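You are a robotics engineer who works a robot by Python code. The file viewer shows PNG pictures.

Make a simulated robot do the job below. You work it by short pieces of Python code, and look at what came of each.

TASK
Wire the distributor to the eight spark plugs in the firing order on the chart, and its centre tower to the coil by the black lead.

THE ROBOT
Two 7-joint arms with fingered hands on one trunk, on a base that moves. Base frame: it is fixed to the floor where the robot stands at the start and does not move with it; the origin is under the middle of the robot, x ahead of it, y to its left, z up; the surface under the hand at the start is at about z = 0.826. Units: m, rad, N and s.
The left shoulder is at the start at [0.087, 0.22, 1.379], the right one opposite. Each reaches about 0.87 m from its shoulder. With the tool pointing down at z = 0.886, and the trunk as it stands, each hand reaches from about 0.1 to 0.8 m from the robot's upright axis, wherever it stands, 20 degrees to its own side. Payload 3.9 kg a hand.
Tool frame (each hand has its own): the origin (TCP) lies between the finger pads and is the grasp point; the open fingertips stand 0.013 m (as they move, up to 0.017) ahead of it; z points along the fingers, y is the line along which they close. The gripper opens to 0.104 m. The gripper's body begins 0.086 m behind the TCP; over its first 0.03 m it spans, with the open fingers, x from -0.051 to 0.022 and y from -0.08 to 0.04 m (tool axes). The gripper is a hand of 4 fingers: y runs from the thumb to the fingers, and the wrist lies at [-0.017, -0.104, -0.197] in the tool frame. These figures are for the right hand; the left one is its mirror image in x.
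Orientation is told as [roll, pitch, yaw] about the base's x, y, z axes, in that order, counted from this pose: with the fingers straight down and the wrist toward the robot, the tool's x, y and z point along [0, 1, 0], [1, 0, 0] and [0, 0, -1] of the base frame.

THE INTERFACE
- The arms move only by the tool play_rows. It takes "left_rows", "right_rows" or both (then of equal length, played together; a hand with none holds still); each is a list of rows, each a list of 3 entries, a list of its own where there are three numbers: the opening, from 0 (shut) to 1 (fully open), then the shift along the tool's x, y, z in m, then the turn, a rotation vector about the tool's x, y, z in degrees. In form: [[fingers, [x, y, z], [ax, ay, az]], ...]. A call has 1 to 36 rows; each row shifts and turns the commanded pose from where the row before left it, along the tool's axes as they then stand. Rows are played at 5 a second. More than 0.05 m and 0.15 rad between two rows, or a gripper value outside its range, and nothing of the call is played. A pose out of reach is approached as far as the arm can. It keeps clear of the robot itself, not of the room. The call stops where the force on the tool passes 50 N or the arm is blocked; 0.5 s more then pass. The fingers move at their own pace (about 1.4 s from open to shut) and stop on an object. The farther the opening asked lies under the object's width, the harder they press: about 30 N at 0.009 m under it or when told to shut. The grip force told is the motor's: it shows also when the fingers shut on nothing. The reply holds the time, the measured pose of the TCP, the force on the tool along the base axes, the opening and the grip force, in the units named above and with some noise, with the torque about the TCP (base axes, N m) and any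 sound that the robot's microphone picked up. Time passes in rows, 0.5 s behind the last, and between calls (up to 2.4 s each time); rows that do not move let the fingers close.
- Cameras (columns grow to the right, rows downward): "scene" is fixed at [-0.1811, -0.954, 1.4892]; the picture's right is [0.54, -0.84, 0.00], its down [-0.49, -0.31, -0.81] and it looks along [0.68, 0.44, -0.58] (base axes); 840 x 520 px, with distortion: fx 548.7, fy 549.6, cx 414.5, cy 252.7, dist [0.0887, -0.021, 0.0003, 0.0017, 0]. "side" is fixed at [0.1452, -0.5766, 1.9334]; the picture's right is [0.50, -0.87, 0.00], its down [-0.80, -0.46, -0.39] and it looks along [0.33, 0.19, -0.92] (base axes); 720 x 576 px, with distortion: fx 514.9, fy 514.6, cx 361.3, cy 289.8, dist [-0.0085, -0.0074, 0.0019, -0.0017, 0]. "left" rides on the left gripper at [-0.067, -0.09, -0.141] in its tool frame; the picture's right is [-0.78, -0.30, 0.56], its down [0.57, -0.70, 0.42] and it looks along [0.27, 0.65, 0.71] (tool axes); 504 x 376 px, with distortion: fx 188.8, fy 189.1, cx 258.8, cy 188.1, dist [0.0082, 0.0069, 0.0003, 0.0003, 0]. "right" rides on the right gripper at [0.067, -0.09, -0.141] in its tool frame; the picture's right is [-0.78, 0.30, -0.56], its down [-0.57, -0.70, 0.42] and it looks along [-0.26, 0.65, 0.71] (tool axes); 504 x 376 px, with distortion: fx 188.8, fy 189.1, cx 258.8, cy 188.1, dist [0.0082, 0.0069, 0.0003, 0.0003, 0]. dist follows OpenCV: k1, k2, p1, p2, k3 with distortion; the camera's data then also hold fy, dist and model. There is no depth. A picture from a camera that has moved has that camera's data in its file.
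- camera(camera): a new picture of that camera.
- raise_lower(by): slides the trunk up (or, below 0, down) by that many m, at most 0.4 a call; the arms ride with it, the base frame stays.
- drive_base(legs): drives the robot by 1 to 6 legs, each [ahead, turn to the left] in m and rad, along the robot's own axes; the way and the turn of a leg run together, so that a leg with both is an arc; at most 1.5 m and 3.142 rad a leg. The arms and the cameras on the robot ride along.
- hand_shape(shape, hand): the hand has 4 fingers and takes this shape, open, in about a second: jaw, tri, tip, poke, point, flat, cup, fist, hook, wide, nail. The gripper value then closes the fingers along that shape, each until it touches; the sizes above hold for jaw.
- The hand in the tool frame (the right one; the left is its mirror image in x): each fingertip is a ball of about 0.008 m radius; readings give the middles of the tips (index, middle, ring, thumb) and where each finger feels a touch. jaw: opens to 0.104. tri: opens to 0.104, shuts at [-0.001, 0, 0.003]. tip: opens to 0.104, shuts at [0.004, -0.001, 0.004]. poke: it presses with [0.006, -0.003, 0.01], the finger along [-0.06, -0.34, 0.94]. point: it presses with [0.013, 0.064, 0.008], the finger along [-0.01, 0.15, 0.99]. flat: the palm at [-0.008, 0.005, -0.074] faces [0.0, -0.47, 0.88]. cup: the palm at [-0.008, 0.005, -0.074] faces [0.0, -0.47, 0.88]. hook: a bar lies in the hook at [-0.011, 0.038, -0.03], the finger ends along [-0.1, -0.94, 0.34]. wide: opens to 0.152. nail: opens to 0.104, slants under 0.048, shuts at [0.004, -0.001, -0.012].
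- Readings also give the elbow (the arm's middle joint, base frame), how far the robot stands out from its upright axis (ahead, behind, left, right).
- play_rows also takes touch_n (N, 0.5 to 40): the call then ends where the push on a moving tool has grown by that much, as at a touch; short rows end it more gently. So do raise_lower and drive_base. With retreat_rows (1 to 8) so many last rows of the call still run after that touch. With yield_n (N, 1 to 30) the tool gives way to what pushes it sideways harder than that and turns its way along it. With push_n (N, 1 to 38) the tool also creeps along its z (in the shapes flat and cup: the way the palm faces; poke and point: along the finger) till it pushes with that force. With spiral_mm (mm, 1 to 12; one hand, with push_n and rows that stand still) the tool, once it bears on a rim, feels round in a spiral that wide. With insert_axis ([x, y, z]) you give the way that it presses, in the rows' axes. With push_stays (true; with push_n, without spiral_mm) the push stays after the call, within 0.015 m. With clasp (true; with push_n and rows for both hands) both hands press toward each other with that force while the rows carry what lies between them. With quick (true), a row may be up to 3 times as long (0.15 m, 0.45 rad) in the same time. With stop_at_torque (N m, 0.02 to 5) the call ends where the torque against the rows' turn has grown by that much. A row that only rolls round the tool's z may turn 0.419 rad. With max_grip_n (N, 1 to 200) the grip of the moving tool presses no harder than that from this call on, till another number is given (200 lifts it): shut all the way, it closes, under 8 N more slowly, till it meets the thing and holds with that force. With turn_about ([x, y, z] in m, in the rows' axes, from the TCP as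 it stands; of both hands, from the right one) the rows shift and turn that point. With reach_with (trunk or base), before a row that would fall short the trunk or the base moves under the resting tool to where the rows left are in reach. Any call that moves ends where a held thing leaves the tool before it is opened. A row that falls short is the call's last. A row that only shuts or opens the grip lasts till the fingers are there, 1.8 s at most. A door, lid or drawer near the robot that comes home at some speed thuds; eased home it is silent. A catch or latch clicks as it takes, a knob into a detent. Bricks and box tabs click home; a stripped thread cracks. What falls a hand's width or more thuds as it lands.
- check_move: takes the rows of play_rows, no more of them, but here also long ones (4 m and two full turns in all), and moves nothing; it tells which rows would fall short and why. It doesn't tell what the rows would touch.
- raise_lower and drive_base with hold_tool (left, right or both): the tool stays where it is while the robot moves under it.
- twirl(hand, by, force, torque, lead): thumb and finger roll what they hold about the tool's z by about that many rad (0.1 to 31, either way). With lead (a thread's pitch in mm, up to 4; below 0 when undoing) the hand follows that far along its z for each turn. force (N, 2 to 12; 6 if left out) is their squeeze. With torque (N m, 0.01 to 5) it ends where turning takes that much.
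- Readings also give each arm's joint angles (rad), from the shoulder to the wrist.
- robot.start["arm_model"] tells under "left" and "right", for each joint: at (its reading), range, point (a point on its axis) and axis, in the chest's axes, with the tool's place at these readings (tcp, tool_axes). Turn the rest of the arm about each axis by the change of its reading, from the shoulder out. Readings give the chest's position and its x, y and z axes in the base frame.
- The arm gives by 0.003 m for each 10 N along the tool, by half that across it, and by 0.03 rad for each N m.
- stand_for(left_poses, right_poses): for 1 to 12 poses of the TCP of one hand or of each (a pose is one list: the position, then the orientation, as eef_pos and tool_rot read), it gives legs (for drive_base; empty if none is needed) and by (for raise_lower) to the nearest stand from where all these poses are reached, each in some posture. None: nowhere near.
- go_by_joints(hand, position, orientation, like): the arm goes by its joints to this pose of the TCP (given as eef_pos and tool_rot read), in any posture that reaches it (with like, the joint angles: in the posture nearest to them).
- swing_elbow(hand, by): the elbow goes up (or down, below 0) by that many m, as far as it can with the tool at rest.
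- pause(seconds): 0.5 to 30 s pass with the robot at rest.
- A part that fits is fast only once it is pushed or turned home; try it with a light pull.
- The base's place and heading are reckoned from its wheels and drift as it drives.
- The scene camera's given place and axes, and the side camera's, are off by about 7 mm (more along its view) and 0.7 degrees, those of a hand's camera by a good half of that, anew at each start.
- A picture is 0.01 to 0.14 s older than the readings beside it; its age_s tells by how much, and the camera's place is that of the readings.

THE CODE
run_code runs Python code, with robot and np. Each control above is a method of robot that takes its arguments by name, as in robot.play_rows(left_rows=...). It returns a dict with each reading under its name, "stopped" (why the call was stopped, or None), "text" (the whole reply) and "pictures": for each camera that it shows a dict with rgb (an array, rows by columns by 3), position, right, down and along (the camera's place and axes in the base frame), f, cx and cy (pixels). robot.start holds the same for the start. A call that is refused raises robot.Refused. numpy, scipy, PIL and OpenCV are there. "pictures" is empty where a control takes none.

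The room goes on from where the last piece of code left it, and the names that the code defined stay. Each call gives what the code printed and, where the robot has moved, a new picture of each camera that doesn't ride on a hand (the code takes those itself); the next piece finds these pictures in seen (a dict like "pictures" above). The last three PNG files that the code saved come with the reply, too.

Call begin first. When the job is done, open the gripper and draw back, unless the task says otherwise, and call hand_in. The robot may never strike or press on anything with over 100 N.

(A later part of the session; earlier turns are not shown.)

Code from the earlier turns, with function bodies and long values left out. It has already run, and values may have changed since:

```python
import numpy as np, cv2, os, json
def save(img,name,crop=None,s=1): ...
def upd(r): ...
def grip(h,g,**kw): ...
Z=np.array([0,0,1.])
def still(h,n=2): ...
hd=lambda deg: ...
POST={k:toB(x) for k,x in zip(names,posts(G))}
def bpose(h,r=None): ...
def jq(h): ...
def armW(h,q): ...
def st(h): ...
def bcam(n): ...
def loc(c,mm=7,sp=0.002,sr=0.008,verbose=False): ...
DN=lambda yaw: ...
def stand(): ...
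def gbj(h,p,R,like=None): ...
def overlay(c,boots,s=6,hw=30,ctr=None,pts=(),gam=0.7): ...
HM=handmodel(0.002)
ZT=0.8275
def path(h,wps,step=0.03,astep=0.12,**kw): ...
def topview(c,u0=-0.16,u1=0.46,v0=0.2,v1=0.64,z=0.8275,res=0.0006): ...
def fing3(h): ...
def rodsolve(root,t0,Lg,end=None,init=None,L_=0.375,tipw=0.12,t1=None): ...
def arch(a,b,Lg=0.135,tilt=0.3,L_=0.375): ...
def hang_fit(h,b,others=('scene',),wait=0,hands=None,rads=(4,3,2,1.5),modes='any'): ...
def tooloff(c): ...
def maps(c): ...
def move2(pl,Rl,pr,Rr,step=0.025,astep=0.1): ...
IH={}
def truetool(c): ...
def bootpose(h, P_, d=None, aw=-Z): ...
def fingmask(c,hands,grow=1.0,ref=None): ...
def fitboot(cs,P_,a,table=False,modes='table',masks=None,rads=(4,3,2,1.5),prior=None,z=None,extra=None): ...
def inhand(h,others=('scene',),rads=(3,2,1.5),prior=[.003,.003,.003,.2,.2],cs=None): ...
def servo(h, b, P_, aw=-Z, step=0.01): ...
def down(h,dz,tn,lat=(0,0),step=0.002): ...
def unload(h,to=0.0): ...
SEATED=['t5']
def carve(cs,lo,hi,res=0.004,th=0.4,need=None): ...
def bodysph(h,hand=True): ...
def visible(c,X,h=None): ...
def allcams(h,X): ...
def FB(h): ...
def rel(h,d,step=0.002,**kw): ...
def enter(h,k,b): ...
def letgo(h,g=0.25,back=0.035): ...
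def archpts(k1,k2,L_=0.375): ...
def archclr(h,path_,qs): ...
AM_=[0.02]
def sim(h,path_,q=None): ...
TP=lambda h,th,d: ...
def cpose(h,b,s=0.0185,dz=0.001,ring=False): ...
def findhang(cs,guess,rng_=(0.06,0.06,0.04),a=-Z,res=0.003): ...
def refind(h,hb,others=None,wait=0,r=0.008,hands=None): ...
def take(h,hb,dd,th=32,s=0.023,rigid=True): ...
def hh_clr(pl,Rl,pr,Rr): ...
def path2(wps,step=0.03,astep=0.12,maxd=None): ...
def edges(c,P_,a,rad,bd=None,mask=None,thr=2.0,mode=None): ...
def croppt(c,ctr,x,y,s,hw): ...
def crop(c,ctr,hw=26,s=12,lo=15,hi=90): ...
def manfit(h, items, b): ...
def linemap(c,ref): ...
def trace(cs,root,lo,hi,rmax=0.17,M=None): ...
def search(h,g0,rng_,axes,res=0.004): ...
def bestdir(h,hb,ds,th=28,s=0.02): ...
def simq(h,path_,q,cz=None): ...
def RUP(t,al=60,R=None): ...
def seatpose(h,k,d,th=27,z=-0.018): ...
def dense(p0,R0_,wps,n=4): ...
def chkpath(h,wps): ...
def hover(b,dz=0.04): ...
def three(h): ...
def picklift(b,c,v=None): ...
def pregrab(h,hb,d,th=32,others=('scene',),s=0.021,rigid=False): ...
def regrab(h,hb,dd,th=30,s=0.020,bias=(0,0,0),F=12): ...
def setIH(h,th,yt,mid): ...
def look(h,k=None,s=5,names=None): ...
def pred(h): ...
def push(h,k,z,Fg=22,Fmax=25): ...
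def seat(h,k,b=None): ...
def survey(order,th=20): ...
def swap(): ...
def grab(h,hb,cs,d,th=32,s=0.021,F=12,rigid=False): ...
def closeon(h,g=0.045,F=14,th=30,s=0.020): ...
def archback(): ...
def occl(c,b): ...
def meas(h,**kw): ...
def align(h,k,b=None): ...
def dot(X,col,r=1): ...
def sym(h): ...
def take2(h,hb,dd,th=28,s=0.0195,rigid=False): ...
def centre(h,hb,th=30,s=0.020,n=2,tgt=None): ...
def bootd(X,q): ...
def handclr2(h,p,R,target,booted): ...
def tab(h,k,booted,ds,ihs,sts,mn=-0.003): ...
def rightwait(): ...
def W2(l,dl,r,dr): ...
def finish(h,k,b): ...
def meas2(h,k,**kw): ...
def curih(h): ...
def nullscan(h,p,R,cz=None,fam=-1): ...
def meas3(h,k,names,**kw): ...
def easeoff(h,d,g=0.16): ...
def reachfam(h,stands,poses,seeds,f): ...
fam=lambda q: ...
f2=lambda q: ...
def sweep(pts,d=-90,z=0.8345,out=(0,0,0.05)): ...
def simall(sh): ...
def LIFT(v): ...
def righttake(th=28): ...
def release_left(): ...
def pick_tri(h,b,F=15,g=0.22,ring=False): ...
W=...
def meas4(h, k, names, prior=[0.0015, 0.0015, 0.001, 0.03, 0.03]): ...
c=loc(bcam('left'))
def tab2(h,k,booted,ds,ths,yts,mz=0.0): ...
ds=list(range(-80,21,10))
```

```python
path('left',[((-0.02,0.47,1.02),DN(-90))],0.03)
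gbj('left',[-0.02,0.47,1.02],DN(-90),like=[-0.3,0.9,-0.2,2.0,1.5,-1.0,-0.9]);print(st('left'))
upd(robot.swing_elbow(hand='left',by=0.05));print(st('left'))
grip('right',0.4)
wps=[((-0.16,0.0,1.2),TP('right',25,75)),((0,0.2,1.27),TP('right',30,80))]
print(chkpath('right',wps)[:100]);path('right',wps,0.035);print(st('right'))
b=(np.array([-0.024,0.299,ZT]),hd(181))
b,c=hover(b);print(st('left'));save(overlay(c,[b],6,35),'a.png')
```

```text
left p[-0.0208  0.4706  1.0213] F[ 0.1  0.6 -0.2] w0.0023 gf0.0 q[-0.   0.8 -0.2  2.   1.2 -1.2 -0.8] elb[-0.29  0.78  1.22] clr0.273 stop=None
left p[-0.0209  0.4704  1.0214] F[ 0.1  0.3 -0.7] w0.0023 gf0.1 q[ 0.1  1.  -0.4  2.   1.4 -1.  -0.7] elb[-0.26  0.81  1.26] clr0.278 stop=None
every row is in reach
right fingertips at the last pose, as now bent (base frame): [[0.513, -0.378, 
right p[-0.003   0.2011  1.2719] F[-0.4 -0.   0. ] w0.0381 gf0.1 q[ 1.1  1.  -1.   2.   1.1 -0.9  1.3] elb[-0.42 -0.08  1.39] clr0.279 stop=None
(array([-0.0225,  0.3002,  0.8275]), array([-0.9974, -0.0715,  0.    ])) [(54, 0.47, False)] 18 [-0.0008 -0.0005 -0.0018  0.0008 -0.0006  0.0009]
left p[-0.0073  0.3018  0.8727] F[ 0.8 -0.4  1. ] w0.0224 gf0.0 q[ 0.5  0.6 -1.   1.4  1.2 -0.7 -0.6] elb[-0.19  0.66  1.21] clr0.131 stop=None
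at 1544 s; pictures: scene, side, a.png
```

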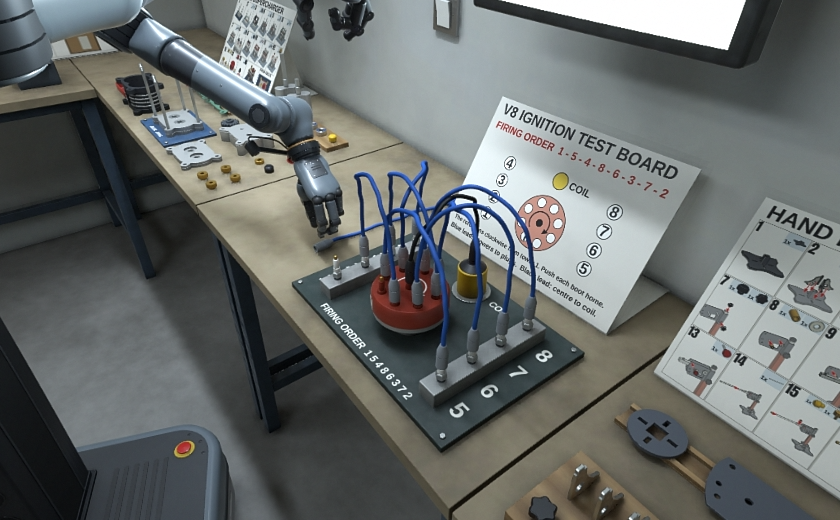

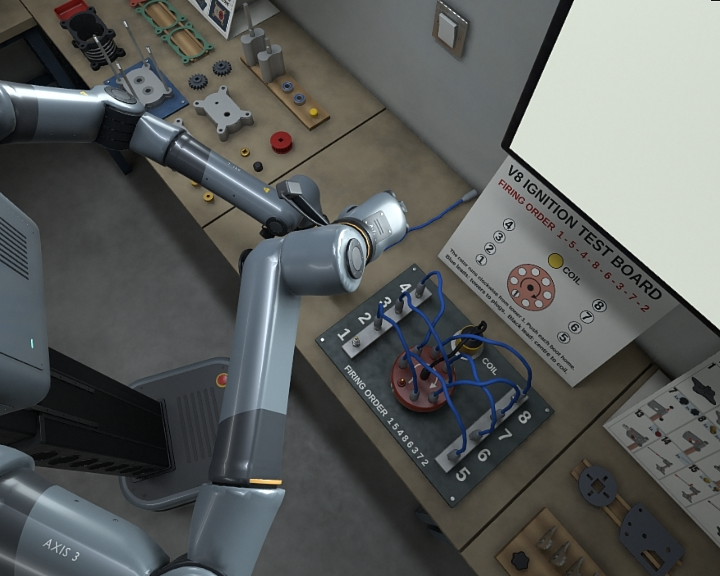

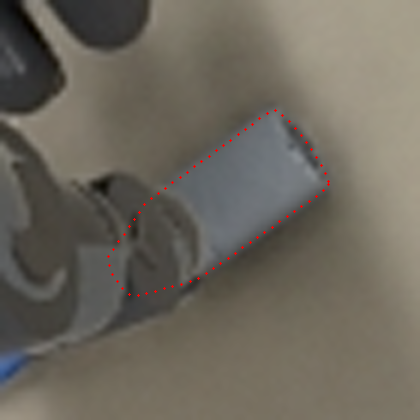

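```python
pp=dense(*bpose('left'),LIFT(b[0][1]));print(min(hh_clr(*a,*bpose('right')) for a in pp))
picklift(b,c)
```

```text
0.18879789935391306
off [-0.0002  0.0007  0.    ]
STOPPED stopped in row 10 (left hand): the force on the tool changed by as much as was asked; the commanded pose now lies on the row's line, as far along as the tool got
left p[-0.0036  0.3006  0.8309] F[1.1 0.4 0.3] w0.0222 gf0.0 q[ 0.5  0 w0.0222 gf0.0 tips [-9.8, 19.3, 3.9][11.0, 19.4, 4.0][-0.6, -19.9, 3.3] touch NoneNoneNone[-4.5, -24.3, 12.8] [0.8269 0.8276]
left p[-0.0057  0.3007  0.8312] F[-0.2 -0.5 -0.2] w0.0124 gf13.5 q[ 0. w0.0124 gf13.5 tips [-8.1, 14.6, 5.0][10.8, 15.1, 3.5][0.4, -12.8, 3.1] touch [-8.1, 8.7, 3.2][11.1, 9.9, 4.1]None[0.9, -8.1, 2.3]
left p[-0.0061  0.3004  0.8512] F[-0.6 -0.3  0.6] w0.0124 gf13.0 q[ 0. w0.0124 gf13.0 tips [-8.1, 14.6, 5.0][10.8, 15.1, 3.5][0.4, -12.8, 3.1] touch [-7.9, 9.0, 3.9][10.9, 10.1, 4.2]None[1.0, -7.8, 3.5]
w0.0124 gf13.5 tips [-8.1, 14.6, 5.0][10.8, 15.1, 3.5][0.4, -12.8, 3.1] touch [-8.4, 9.4, 2.4][10.8, 9.7, 4.0]None[1.5, -8.1, 3.9]
left p[-0.0064  0.4416  1.4271] F[ 0.6 -0.3 -0.1] w0.0121 gf13.1 q[ 0.8  1.3 -0.3  1.6  2.5 -1.6  0.2] elb[-0.16  0.78  1.41] clr0.219 stop=None w0.0121 gf13.1 tips [-8.3, 14.3, 4.3][10.8, 15.1, 3.5][0.4, -12.8, 3.1] touch [-8.4, 8.9, 2.8][11.5, 9.0, 4.9]None[1.2, -8.3, 2.9]
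at 1561 s; pictures: scene, side
```

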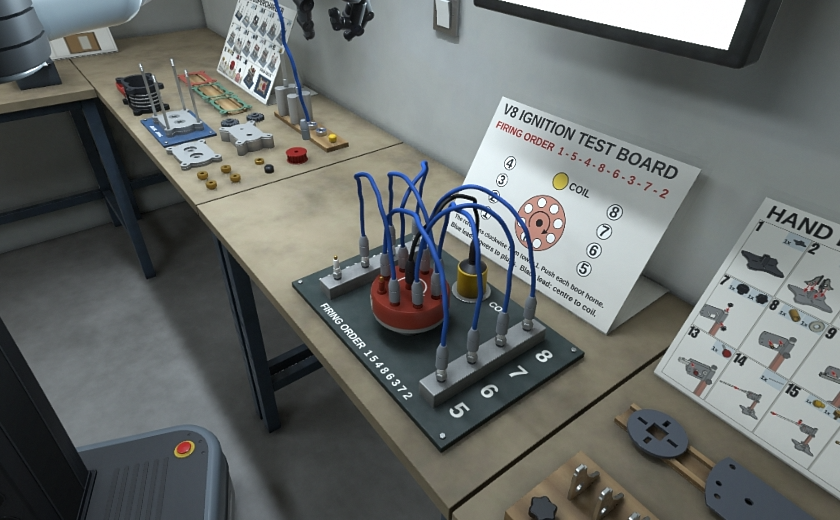

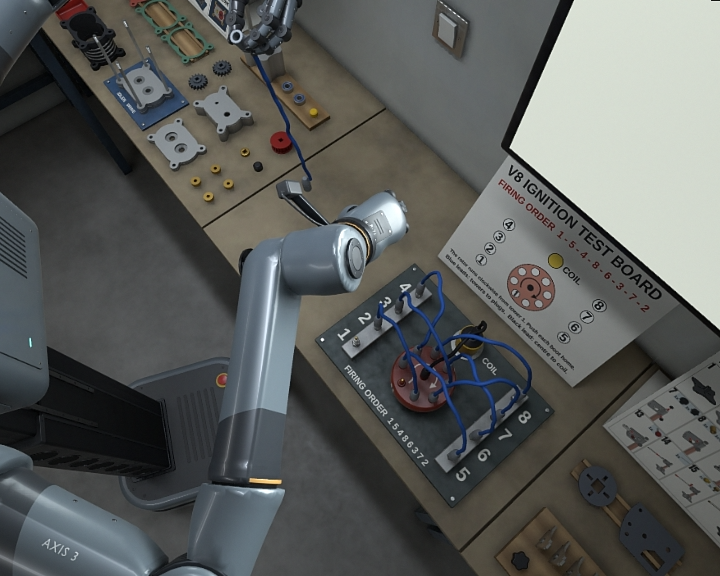

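```python
righttake(th=37)
```

```text
(array([0.0349, 0.4504, 0.9915]), array([-0.0191, -0.0218, -0.9996])) 3.07 ['right', 'side'] [(57, 0.17, True), (32, 0.3, True)]
['right', 'side']['right', 'side']hang (array([0.0344, 0.4512, 0.9897]), array([-0.0205, -0.0152, -0.9997])) 3.04 [(65, 0.25, True), (31, 0.17, True)] moved 0.0004 1 nlm 17
centre [-0.  -0.1  4.1] [(42, 0.3, True)]
centre [-1.1  2.4  2.1] [(44, 0.29, True)]
w0.0107 gf13.9 tips [8.1, 14.3, 4.2][-10.6, 12.0, 5.0][-0.3, -12.3, 1.6] touch [5.2, 9.4, 2.4][-8.8, 8.2, 5.3]None[0.0, -6.7, 1.2]
['right'] right boot [0.0291 0.4538 0.991 ] axis [-0.178  0.096 -0.979] theta 33.4 ytilt -11.2 mid [-0.3  2.2 -0. ] [(36, 0.28, True)] [12] [ 0.7 -1.3 -0.2]
right p[0.0312 0.4514 1.0113] F[ 1.   0.4 -0.2] w0.0107 gf13.9 q[ 0.8  0.2 -1.4  1.3  0.2 -0.6  1.7] elb[-0.35  0.11  1.22] clr0.223 stop=None w0.0121 gf12.9 tips [-7.5, 14.1, 2.8][11.2, 15.0, 3.2][-0.2, -14.7, 3.6] touch [-8.2, 9.5, 2.8][11.2, 9.0, 4.2]None[1.8, -7.9, 3.1]
at 1573 s; pictures: scene, side, a.png
```

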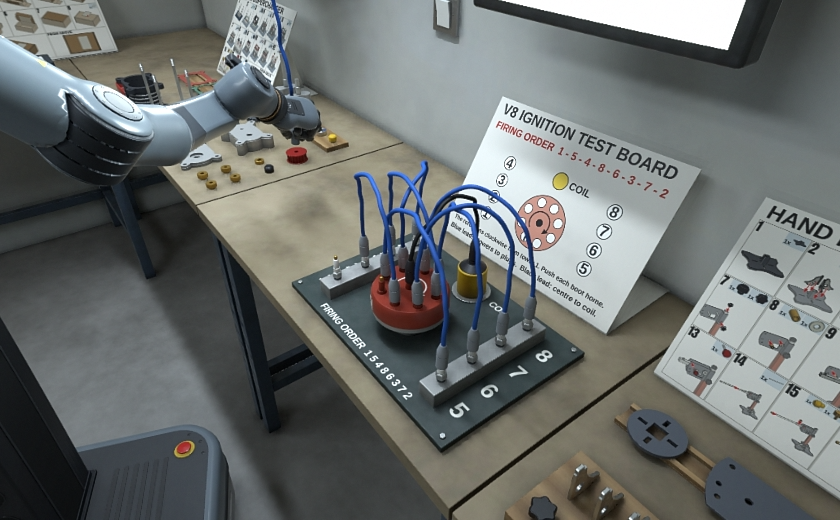

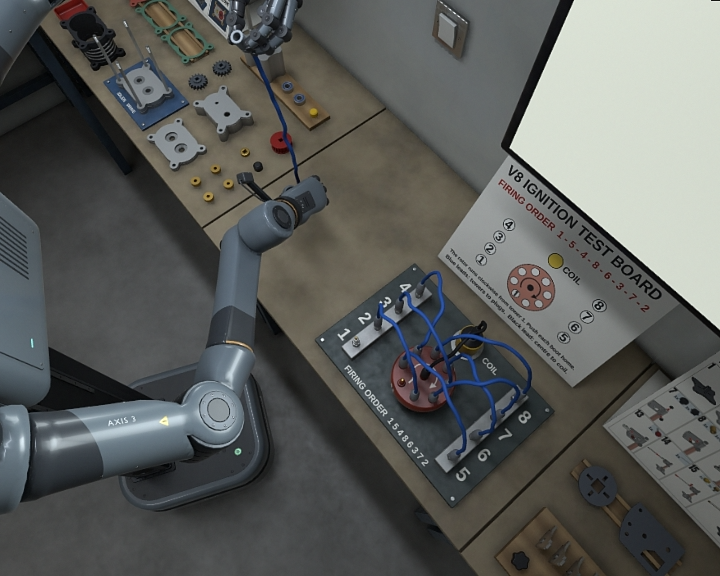

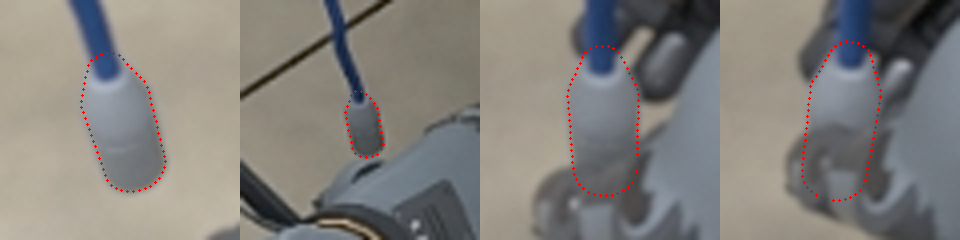

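```python
swap()
print(st('right'));print(st('left'))
```

```text
w0.0118 gf12.8 tips [-7.5, 14.1, 2.8][11.1, 13.4, 3.9][-0.2, -14.7, 3.6] touch [-8.6, 9.3, 2.8][11.0, 9.1, 3.7]None[-0.1, -7.8, 2.6]
w0.0106 gf14.1 tips [8.0, 13.0, 3.6][-10.7, 11.5, 3.1][-0.3, -12.3, 1.6] touch [4.8, 8.8, 2.3][-8.3, 8.5, 7.0]None[0.1, -7.5, 2.1]
w0.0117 gf13.1 tips [-7.5, 14.1, 2.8][11.1, 13.4, 3.9][-0.2, -14.7, 3.6] touch [-8.4, 8.4, 3.3][11.4, 9.1, 4.3]None[0.3, -8.7, 3.6]
w0.0112 gf14.1 tips [8.0, 13.0, 3.6][-10.7, 11.5, 3.1][-0.3, -12.3, 1.6] touch [4.9, 9.5, 1.9][-7.8, 8.3, 5.9]None[0.1, -6.8, 1.7]
['right', 'side'] right boot [0.0315 0.4045 1.4359] axis [ 0.298 -0.241  0.923] theta 30.9 ytilt -8.0 mid [-1.1  2.4  0.3] [(33, 0.53, True), (46, 0.45, True)] [0, None] [-0.2 -2.1  0.3]
right p[0.0272 0.4084 1.4151] F[-0.3 -0.3 -0.5] w0.0112 gf14.1 q[ 1.5  0.3 -1.7  1.  -1.9 -1.5  1.9] elb[-0.27  0.09  1.39] clr0.236 stop=None
left p[-0.0852  0.4997  1.0873] F[ 0.2 -0.6  0.8] w0.0117 gf13.1 q[-0.2  1.  -0.   2.3  1.5 -1.4 -1.2] elb[-0.31  0.83  1.26] clr0.285 stop=None
at 1582 s; pictures: scene, side, a.png
```

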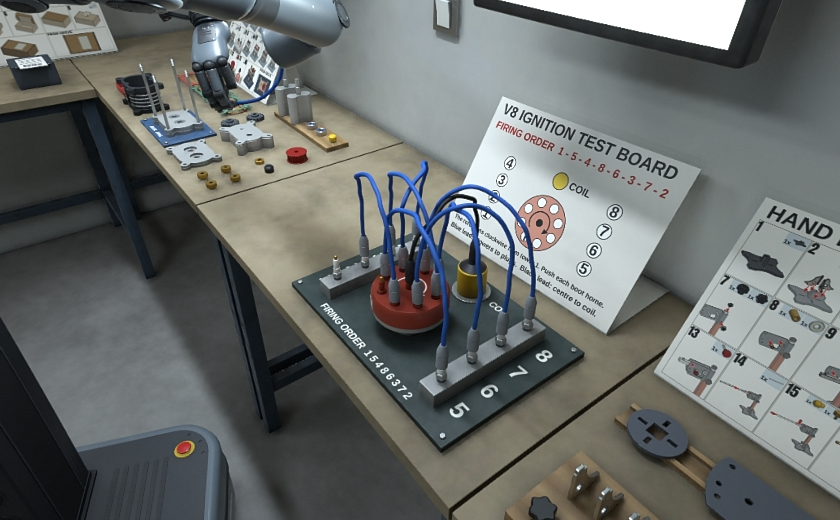

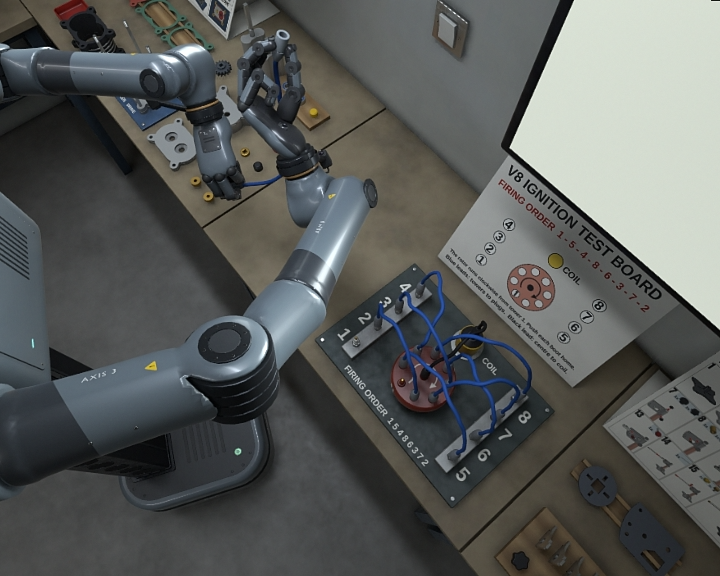

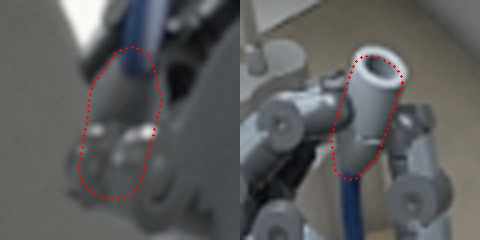

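```python
hb=release_left()
```

```text
[]
left p[0.0049 0.5401 1.055 ] F[-0.3 -0.3  0.7] w0.0412 gf0.1 q[-0.4  1.3 -0.2  2.1  0.9 -0.4  0.9] elb[-0.33  0.88  1.35] clr0.279 stop=None w0.0108 gf13.8 tips [7.4, 11.6, 4.4][-10.7, 11.5, 3.1][0.7, -12.9, 1.9] touch [4.5, 7.8, 2.4][-7.7, 7.3, 5.1]None[0.0, -6.9, 1.9]
(array([-0.0143,  0.42  ,  0.9839]), array([-0.004 , -0.0065, -1.    ])) 3.14 ['left', 'scene'] [(55, 0.36, True), (42, 0.12, True)]
at 1589 s; pictures: scene, side, b.png
```

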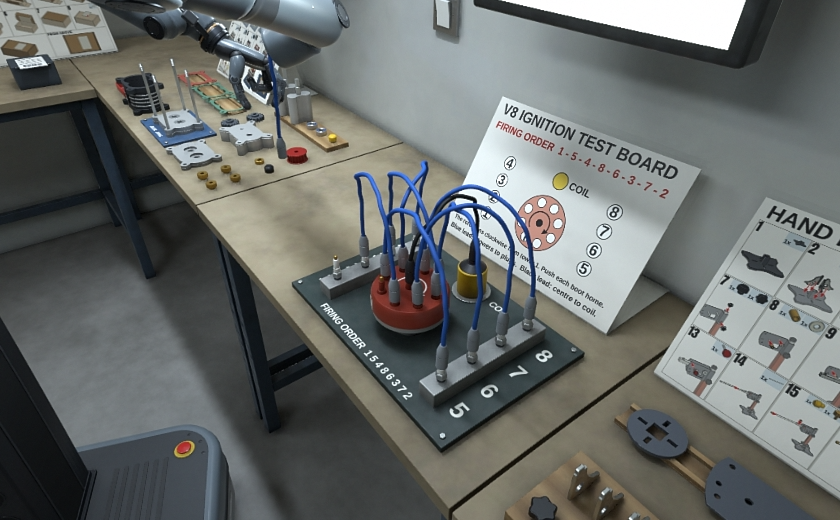

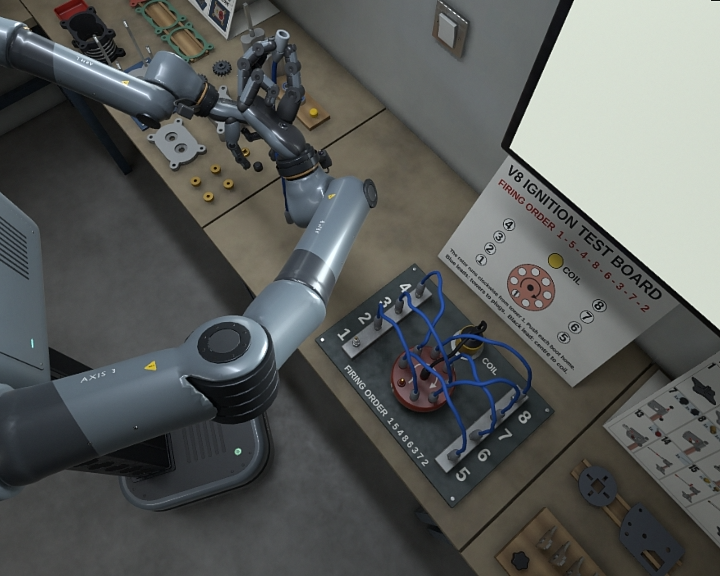

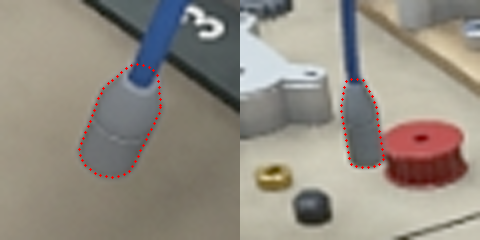

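```python
take2('left',(hb[0],-Z),-110,th=28)
print(st('left'));print(fing3('right'))
```

```text
['left', 'scene']['left', 'scene']hang (array([-0.0157,  0.4192,  0.9841]), array([-0.0064, -0.0055, -1.    ])) 3.02 [(67, 0.34, True), (42, 0.11, True)] moved 0.0002 1 nlm 39
centre [-0.6  0.3  2.9] [(40, 0.35, True), (43, 0.18, True)]
w0.0121 gf14.4 tips [-7.7, 13.3, 4.1][11.5, 13.3, 2.8][-0.3, -12.9, 1.7] touch [-5.0, 9.5, 1.6][7.7, 8.7, 5.6]None[0.0, -6.6, 1.4]
['left', 'scene'] left boot [-0.0158  0.4191  0.9853] axis [-0.049 -0.028 -0.998] theta 25.4 ytilt -2.3 mid [-0.5  0.9  0.1] [(29, 0.19, True), (35, 0.18, True)] [51, None] [ 1.2  1.2 -0.4]
left p[-0.0172  0.4202  1.0077] F[ 0.2  0.1 -0.1] w0.0121 gf14.4 q[-0.1  0.9 -0.5  2.1  0.5 -0.6  1. ] elb[-0.31  0.81  1.23] clr0.240 stop=None
w0.0108 gf14.3 tips [7.8, 11.5, 3.2][-10.7, 11.5, 3.1][0.7, -12.9, 1.9] touch [5.0, 8.0, 2.3][-7.7, 7.0, 4.0]None[0.6, -7.6, 1.6]
at 1596 s; pictures: scene, side, a.png
```

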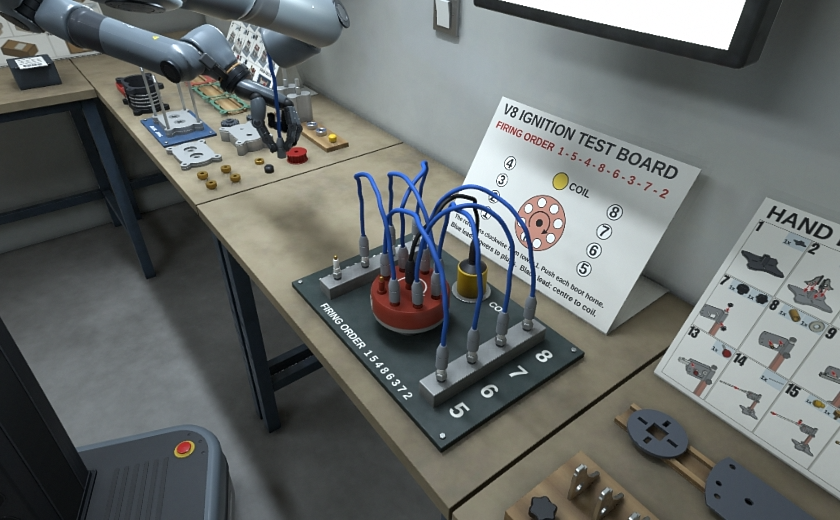

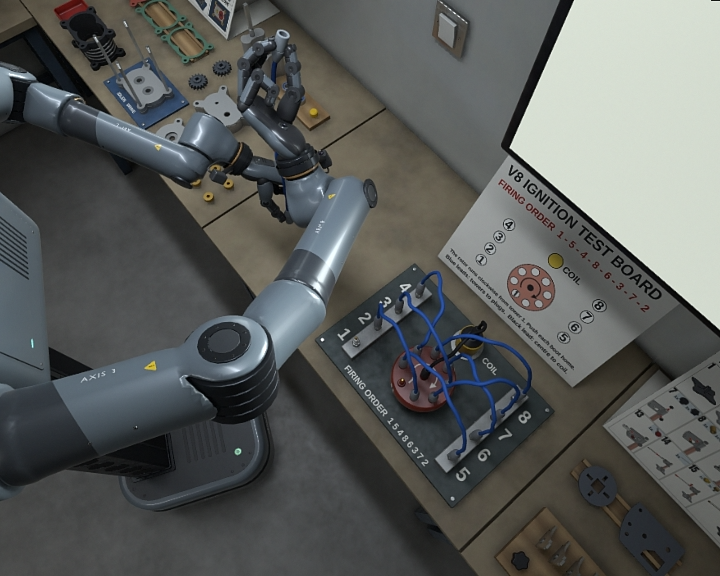

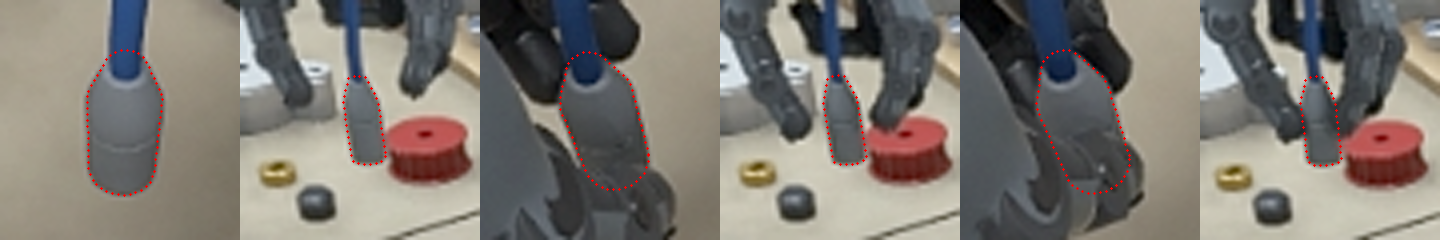

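```python
archback()
tab('right','t1',SEATED,range(-45,15,5),[curih('right')],[stand()],mn=-0.008)
tab('left','p1',SEATED+['t1'],range(-140,-50,10),[curih('left')],[stand()],mn=-0.006)
```

```text
left p[0.0059 0.4417 1.104 ] F[ 0.2 -0.2  0.7] w0.0118 gf13.8 q[-0.   1.1 -0.4  2.3  0.5 -1.1  1.1] elb[-0.27  0.82  1.27] clr0.279 stop=None w0.0118 gf13.8 tips [-8.4, 11.6, 3.1][11.0, 12.9, 3.9][-1.3, -12.1, 1.5] touch [-5.2, 8.2, 2.3][8.3, 7.9, 4.6]None[-1.4, -7.0, 1.5]
['left', 'scene', 'right'] left boot [0.0077 0.4427 1.0816] axis [ 0.002  0.116 -0.993] theta 21.8 ytilt -1.5 mid [0.4 1.2 1.5] [(34, 0.18, True), (26, 0.33, True), (45, 0.3, True)] [42, None, 9] [-1.1  1.2 -0.9]
right p[0.0535 0.2198 1.236 ] F[ 0.   0.  -0.4] w0.0106 gf13.9 q[ 1.4  0.8 -1.4  1.8  1.1 -1.   1.2] elb[-0.34 -0.03  1.44] clr0.213 stop=None w0.0106 gf13.9 tips [7.8, 11.5, 3.2][-11.5, 10.8, 3.6][0.7, -12.9, 1.9] touch [4.2, 7.7, 2.5][-7.7, 6.9, 3.2]None[0.2, -7.6, 2.2]
['right', 'scene'] right boot [0.0516 0.2156 1.2127] axis [-0.13  -0.18  -0.975] theta 21.2 ytilt -6.5 mid [-0.9  1.1  3.1] [(30, 0.23, True), (35, 0.18, True)] [9, None] [-1.3 -0.2 -0. ]
t1 right (21.2, -6.5) -40 -6 ('t2', 26) [-0.004  0.024] [0.48]
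t1 right (21.2, -6.5) -35 -4 ('t2', 26) [-0.001  0.029] [0.51]
t1 right (21.2, -6.5) -30 -2 ('t2', 25) [0.002 0.036] [0.54]
t1 right (21.2, -6.5) -25 -1 ('t8', 4) [0.001 0.043] [0.57]
t1 right (21.2, -6.5) -20 -2 ('t8', 4) [-0.001  0.05 ] [0.6]
t1 right (21.2, -6.5) -15 -3 ('t8', 8) [-0.003  0.057] [0.55]
t1 right (21.2, -6.5) -10 -5 ('t8', 9) [-0.005  0.065] [0.55]
t1 right (21.2, -6.5) -5 -6 ('t8', 9) [-0.007  0.072] [0.6]
t1 right (21.2, -6.5) 0 -8 ('t8', 9) [-0.009  0.079] [0.63]
t1 right (21.2, -6.5) 5 -8 ('t8', 9) [-0.009  0.086] [0.68]
t1 right (21.2, -6.5) 10 -6 ('t8', 9) [-0.008  0.092] [0.74]
p1 left (21.8, -1.5) -140 -2 ('p2', 61) [-0.001  0.126] [0.9]
p1 left (21.8, -1.5) -130 3 ('p2', 39) [0.004 0.133] [0.87]
p1 left (21.8, -1.5) -120 5 ('p2', 41) [0.006 0.139] [0.85]
p1 left (21.8, -1.5) -110 8 ('p2', 41) [0.009 0.144] [0.83]
p1 left (21.8, -1.5) -100 12 ('p2', 41) [0.012 0.148] [0.79]
p1 left (21.8, -1.5) -90 12 ('p2', 9) [0.012 0.15 ] [0.74]
p1 left (21.8, -1.5) -80 14 ('p2', 9) [0.014 0.151] [0.59]
p1 left (21.8, -1.5) -70 18 ('p2', 9) [0.018 0.149] [0.46]
p1 left (21.8, -1.5) -60 20 ('p2', 4) [0.023 0.146] [0.32]
at 1603 s; pictures: scene, side, a.png
```

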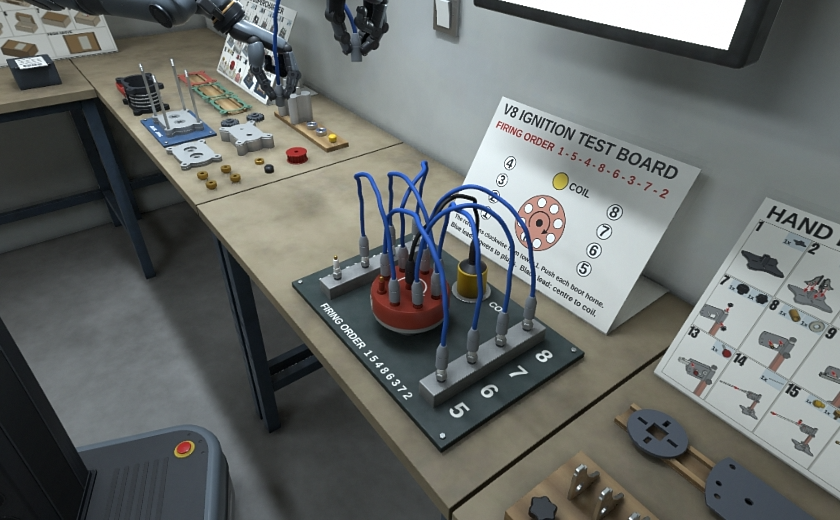

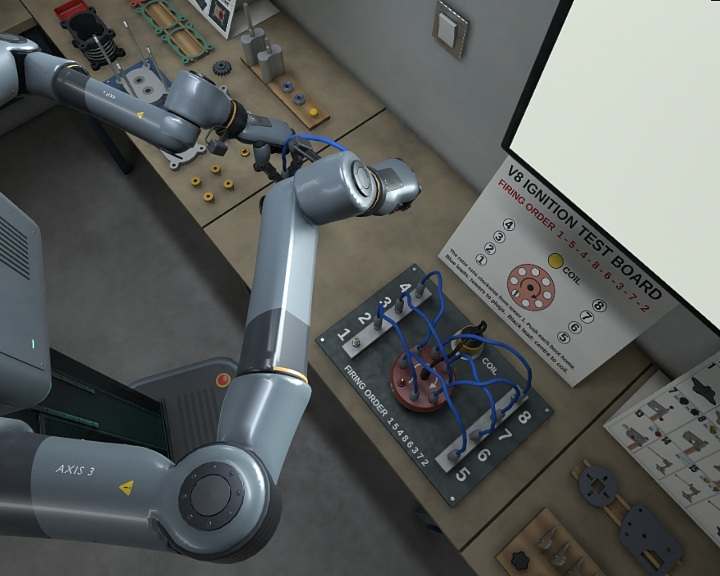

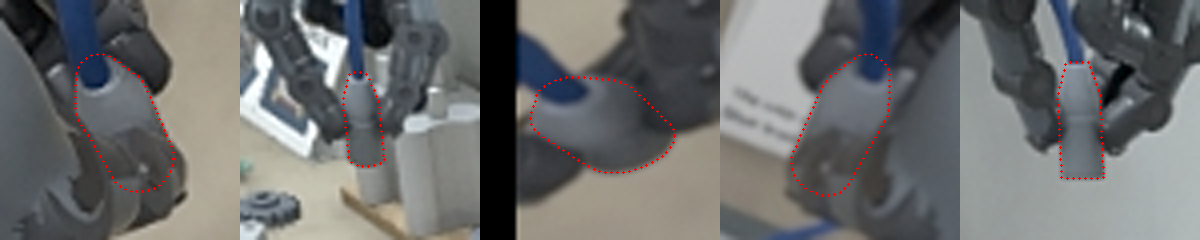

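```python
AM_[0]=0.0
path2([W2((0.02,0.38,1.08),-110,(-0.05,0.14,1.18),60)],step=0.025,astep=0.1,maxd=0.30)
print(st('right'));el=armW('right',jq('right'))[0][0,2]
upd(robot.swing_elbow(hand='right',by=float(1.18-el)));print(st('right'),fing3('right'))
W=[W2((0.02,0.30,1.04),-118,(-0.125,0.07,1.07),25),W2((0.03,0.27,1.01),-128,(-0.115,0.04,0.985),-15),W2((0.04,0.255,1.005),-135,POST['t1']+[-0.012,0.005,0.027],-25)]
print(chkpath('right',[w[2:] for w in W]+[bootpose('right',POST['t1']+[0,0,-0.02],hd(-25))])[:60]);print(chkpath('left',[w[:2] for w in W])[:60])
for h,s_ in(('left',slice(0,2)),('right',slice(2,4))):
    pp=dense(*bpose(h),[w[s_] for w in W]);qs,e,jm=simq(h,pp,jq(h));print(h,e,jm,qs[-1].round(1),[np.round(archclr(h,[a],[b]),3).tolist() for a,b in zip(pp,qs)])
print([round(hh_clr(*w),3) for w in W])
path2(W[:2],step=0.025,astep=0.1,maxd=0.30)
for h in('right','left'): print(st(h),fing3(h))
b,cs=meas3('right','t1',['scene','left'])
save(np.hstack([bcam('left')['rgb'],bcam('right')['rgb']]),'c.png')
```

```text
right p[-0.0505  0.1407  1.2049] F[ 0.2 -0.2  0.8] w0.01 gf14.1 q[ 1.1  1.2 -1.3  2.3  0.5 -1.   1.9] elb[-0.47 -0.09  1.41] clr0.352 stop=None
Traceback (most recent call last):
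  File "code225", line 4, in <module>
    upd(robot.swing_elbow(hand='right',by=float(1.18-el)));print(st('right'),fing3('right'))
                                          ~~~~~^^^^^^^^^
TypeError: only length-1 arrays can be converted to Python scalars
at 1605 s; pictures: scene, side
```

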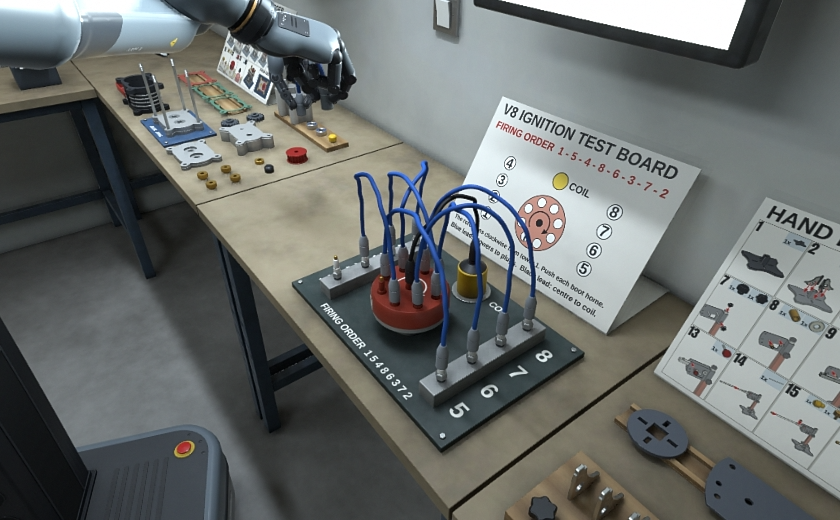

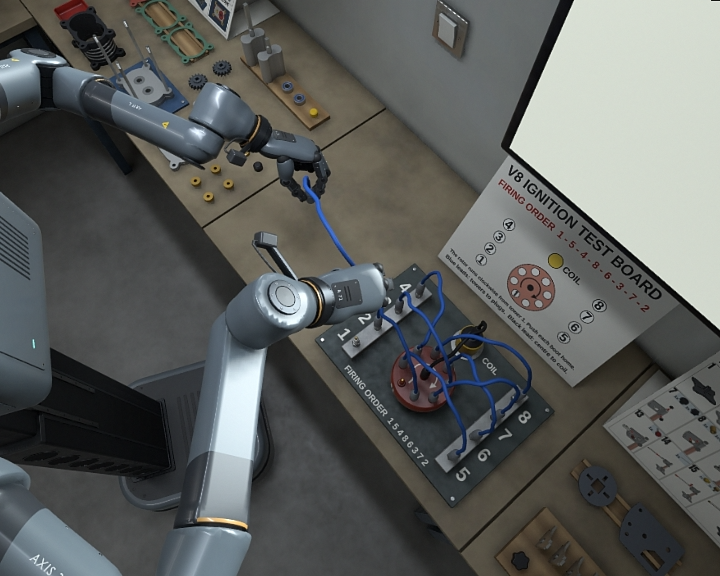

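```python
upd(robot.swing_elbow(hand='right',by=-0.22));print(st('right'),fing3('right'))
W=[W2((0.02,0.30,1.04),-118,(-0.125,0.07,1.07),25),W2((0.03,0.27,1.01),-128,(-0.115,0.04,0.985),-15),W2((0.04,0.255,1.005),-135,POST['t1']+[-0.012,0.005,0.027],-25)]
print(chkpath('right',[w[2:] for w in W]+[bootpose('right',POST['t1']+[0,0,-0.02],hd(-25))])[:60]);print(chkpath('left',[w[:2] for w in W])[:60])
for h,s_ in(('left',slice(0,2)),('right',slice(2,4))):
    pp=dense(*bpose(h),[w[s_] for w in W]);qs,e,jm=simq(h,pp,jq(h));print(h,e,jm,qs[-1].round(1),[np.round(archclr(h,[a],[b]),3).tolist() for a,b in zip(pp,qs)])
print([round(hh_clr(*w),3) for w in W])
path2(W[:2],step=0.025,astep=0.1,maxd=0.30)
for h in('right','left'): print(st(h),fing3(h))
b,cs=meas3('right','t1',['scene','left'])
save(np.hstack([bcam('left')['rgb'],bcam('right')['rgb']]),'c.png')
```

```text
right p[-0.0504  0.1409  1.2034] F[0.9 0.  0. ] w0.0095 gf13.7 q[ 0.4  0.5 -0.5  2.2  0.2 -1.4  1.1] elb[-0.48  0.02  1.19] clr0.349 stop=None w0.0095 gf13.7 tips [7.8, 11.5, 3.2][-11.5, 10.8, 3.6][0.0, -13.3, 3.1] touch [4.7, 8.6, 2.0][-8.2, 7.0, 4.9]None[0.4, -8.4, 1.9]
every row is in reach
right fingertips at the last pose, as 
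every row is in reach
left fingertips at the last pose, as n
left 3.335919935307175e-05 0.39456370815412 [ 0.6  0.7 -0.8  1.7  0.9 -0.8  0.5] [[0.211, 0.37], [0.189, 0.35], [0.168, 0.33], [0.146, 0.31], [0.137, 0.301], [0.128, 0.292], [0.119, 0.283], [0.109, 0.274], [0.105, 0.271], [0.1, 0.266], [0.095, 0.261], [0.091, 0.256]]
right 5.201484385133823e-05 0.2971186317399239 [ 0.4  0.  -0.5  1.2 -0.6 -1.7  2.3] [[0.092, 0.273], [0.071, 0.265], [0.065, 0.256], [0.073, 0.248], [0.068, 0.227], [0.066, 0.203], [0.065, 0.177], [0.064, 0.149], [0.05, 0.13], [0.036, 0.111], [0.022, 0.093], [0.01, 0.075]]
[np.float64(0.151), np.float64(0.116), np.float64(0.093)]
right p[-0.1158  0.0409  1.0115] F[0.7 0.8 0. ] w0.0094 gf14.1 q[ 0.2  0.2 -0.6  1.6 -0.6 -1.7  2.1] elb[-0.51  0.14  1.14] clr0.174 stop=None w0.0094 gf14.1 tips [7.8, 11.5, 3.2][-10.7, 10.8, 3.5][0.0, -13.3, 3.1] touch [5.1, 8.0, 2.5][-8.4, 6.8, 5.0]None[-0.3, -7.0, 2.3]
left p[0.0311 0.274  1.0329] F[-0.7  0.2  0. ] w0.0117 gf13.9 q[ 0.5  0.7 -0.8  1.8  0.7 -0.8  0.7] elb[-0.2   0.7   1.23] clr0.266 stop=None w0.0117 gf13.9 tips [-8.4, 11.6, 3.1][10.2, 12.8, 3.5][0.6, -13.8, 2.2] touch [-4.7, 7.8, 1.8][7.2, 8.9, 5.2]None[0.4, -7.6, 2.1]
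right boot [-0.1135  0.0392  0.9879] axis [ 0.055  0.035 -0.998] theta 18.3 ytilt -9.4 mid [-1.7  2.7  2.2] [(34, 0.45, True), (15, 0.14, False), (53, 0.24, False)] [13, None, 44] [-1.7 -2.3  1.7]
 off [-0.0692  0.0208  0.0525]
at 1611 s; pictures: scene, side, b.png, c.png
```

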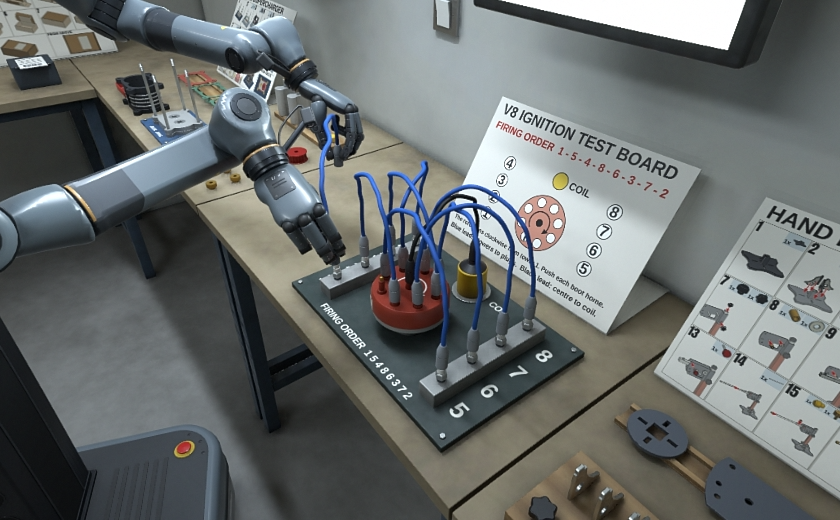

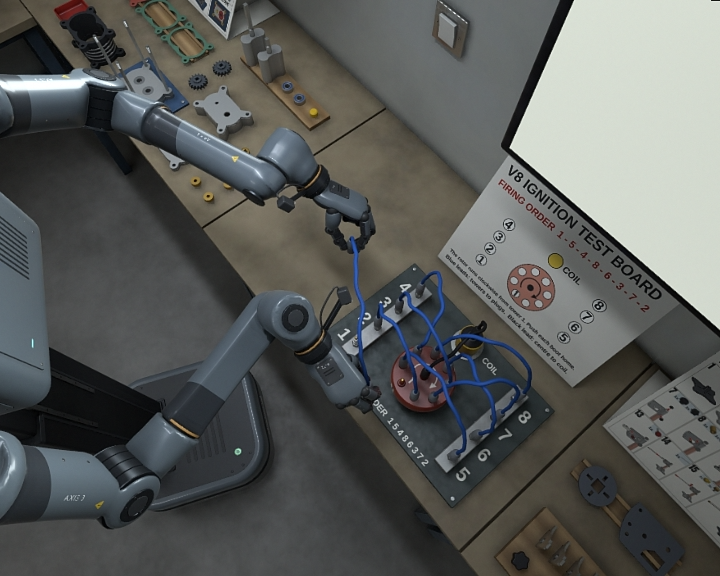

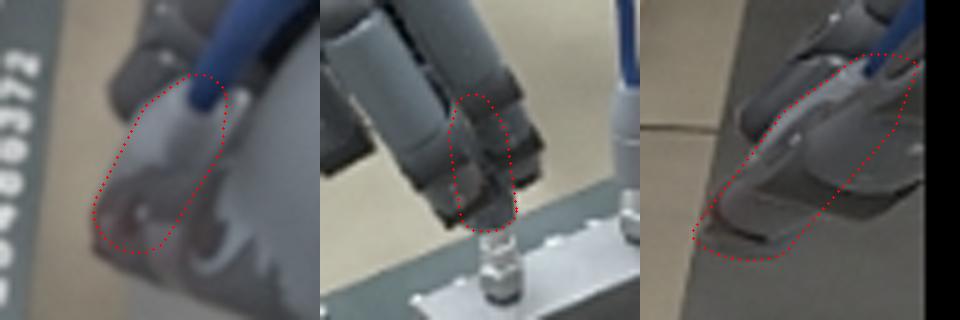

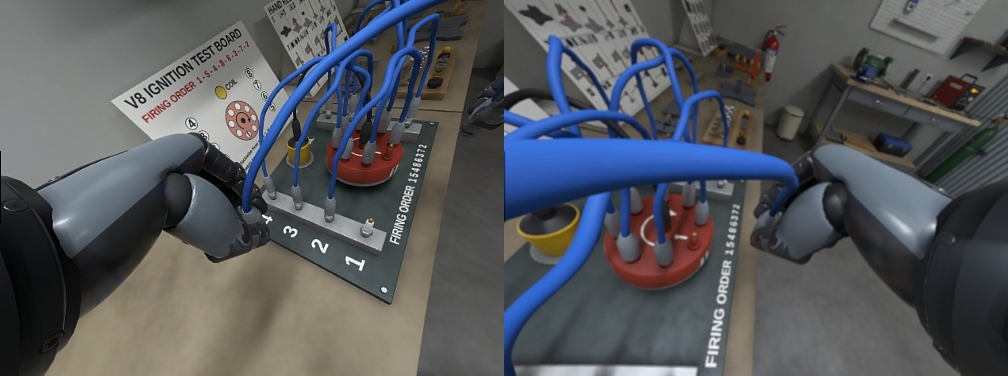

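```python
HM0=HM.copy()
HMc=HM.copy();w=np.clip((HM[:,2]+0.08)/0.084,0,1)
HMc[:16,1]-=0.0045*w[:16];HMc[20,1]-=0.0045;HMc[21:37,1]+=0.003*w[21:37]
HM=HMc;tab('right','t1',SEATED,range(-36,-8,3),[curih('right')],[stand()],mn=-0.008);HM=HM0
AM_[0]=-0.03
path2([W2((0.04,0.25,1.005),-137,POST['t1']+[-0.014,0.005,0.027],-23)],step=0.01,astep=0.06,maxd=0.30)
for h in('right','left'): print(st(h),fing3(h))
b,cs=meas3('right','t1',['scene','left'],prior=[.002,.002,.002,.08,.08])
save(np.hstack([bcam('left')['rgb'],bcam('right')['rgb']]),'c.png')
```

```text
t1 right (18.3, -9.4) -36 -7 ('t2', 26) [-0.006  0.023] [0.49]
t1 right (18.3, -9.4) -33 -5 ('t2', 26) [-0.002  0.026] [0.5]
t1 right (18.3, -9.4) -30 -4 ('t2', 26) [-0.001  0.03 ] [0.52]
t1 right (18.3, -9.4) -27 -3 ('t2', 26) [0.001 0.034] [0.53]
t1 right (18.3, -9.4) -24 -2 ('t2', 25) [0.001 0.038] [0.55]
t1 right (18.3, -9.4) -21 -0 ('t2', 25) [0.    0.042] [0.57]
t1 right (18.3, -9.4) -18 0 ('t8', 9) [-0.001  0.046] [0.59]
t1 right (18.3, -9.4) -15 -0 ('t8', 9) [-0.001  0.051] [0.59]
t1 right (18.3, -9.4) -12 -1 ('t8', 9) [-0.002  0.055] [0.56]
t1 right (18.3, -9.4) -9 -1 ('t8', 9) [-0.002  0.06 ] [0.54]
right p[-0.0554  0.0262  0.985 ] F[-0.3 -0.4  0.5] w0.0094 gf14.0 q[ 0.4  0.  -0.6  1.1 -0.6 -1.7  2.3] elb[-0.42  0.15  1.16] clr0.131 stop=None w0.0094 gf14.0 tips [7.8, 11.5, 3.2][-10.7, 10.8, 3.5][0.0, -13.3, 3.1] touch [5.5, 8.1, 1.8][-7.9, 6.7, 4.6]None[-0.4, -6.6, 2.2]
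left p[0.0382 0.2507 1.0271] F[ 0.1 -0.9 -0.8] w0.0117 gf14.0 q[ 0.6  0.7 -0.8  1.6  1.  -0.8  0.5] elb[-0.17  0.68  1.24] clr0.240 stop=None w0.0117 gf14.0 tips [-8.4, 11.6, 3.1][10.2, 12.8, 3.5][0.6, -13.8, 2.2] touch [-5.3, 8.1, 2.3][7.9, 8.1, 4.4]None[-0.2, -7.5, 1.1]
right boot [-0.057   0.0256  0.9619] axis [ 0.01   0.007 -1.   ] theta 18.0 ytilt -9.3 mid [-3.7  0.3  2.2] [(24, 0.15, True), (15, 0.34, False), (24, 0.38, False)] [7, None, 44] [ 1.2 -1.7 -0.2]
 off [-0.0126  0.0072  0.0265]
at 1613 s; pictures: scene, side, b.png, c.png
```

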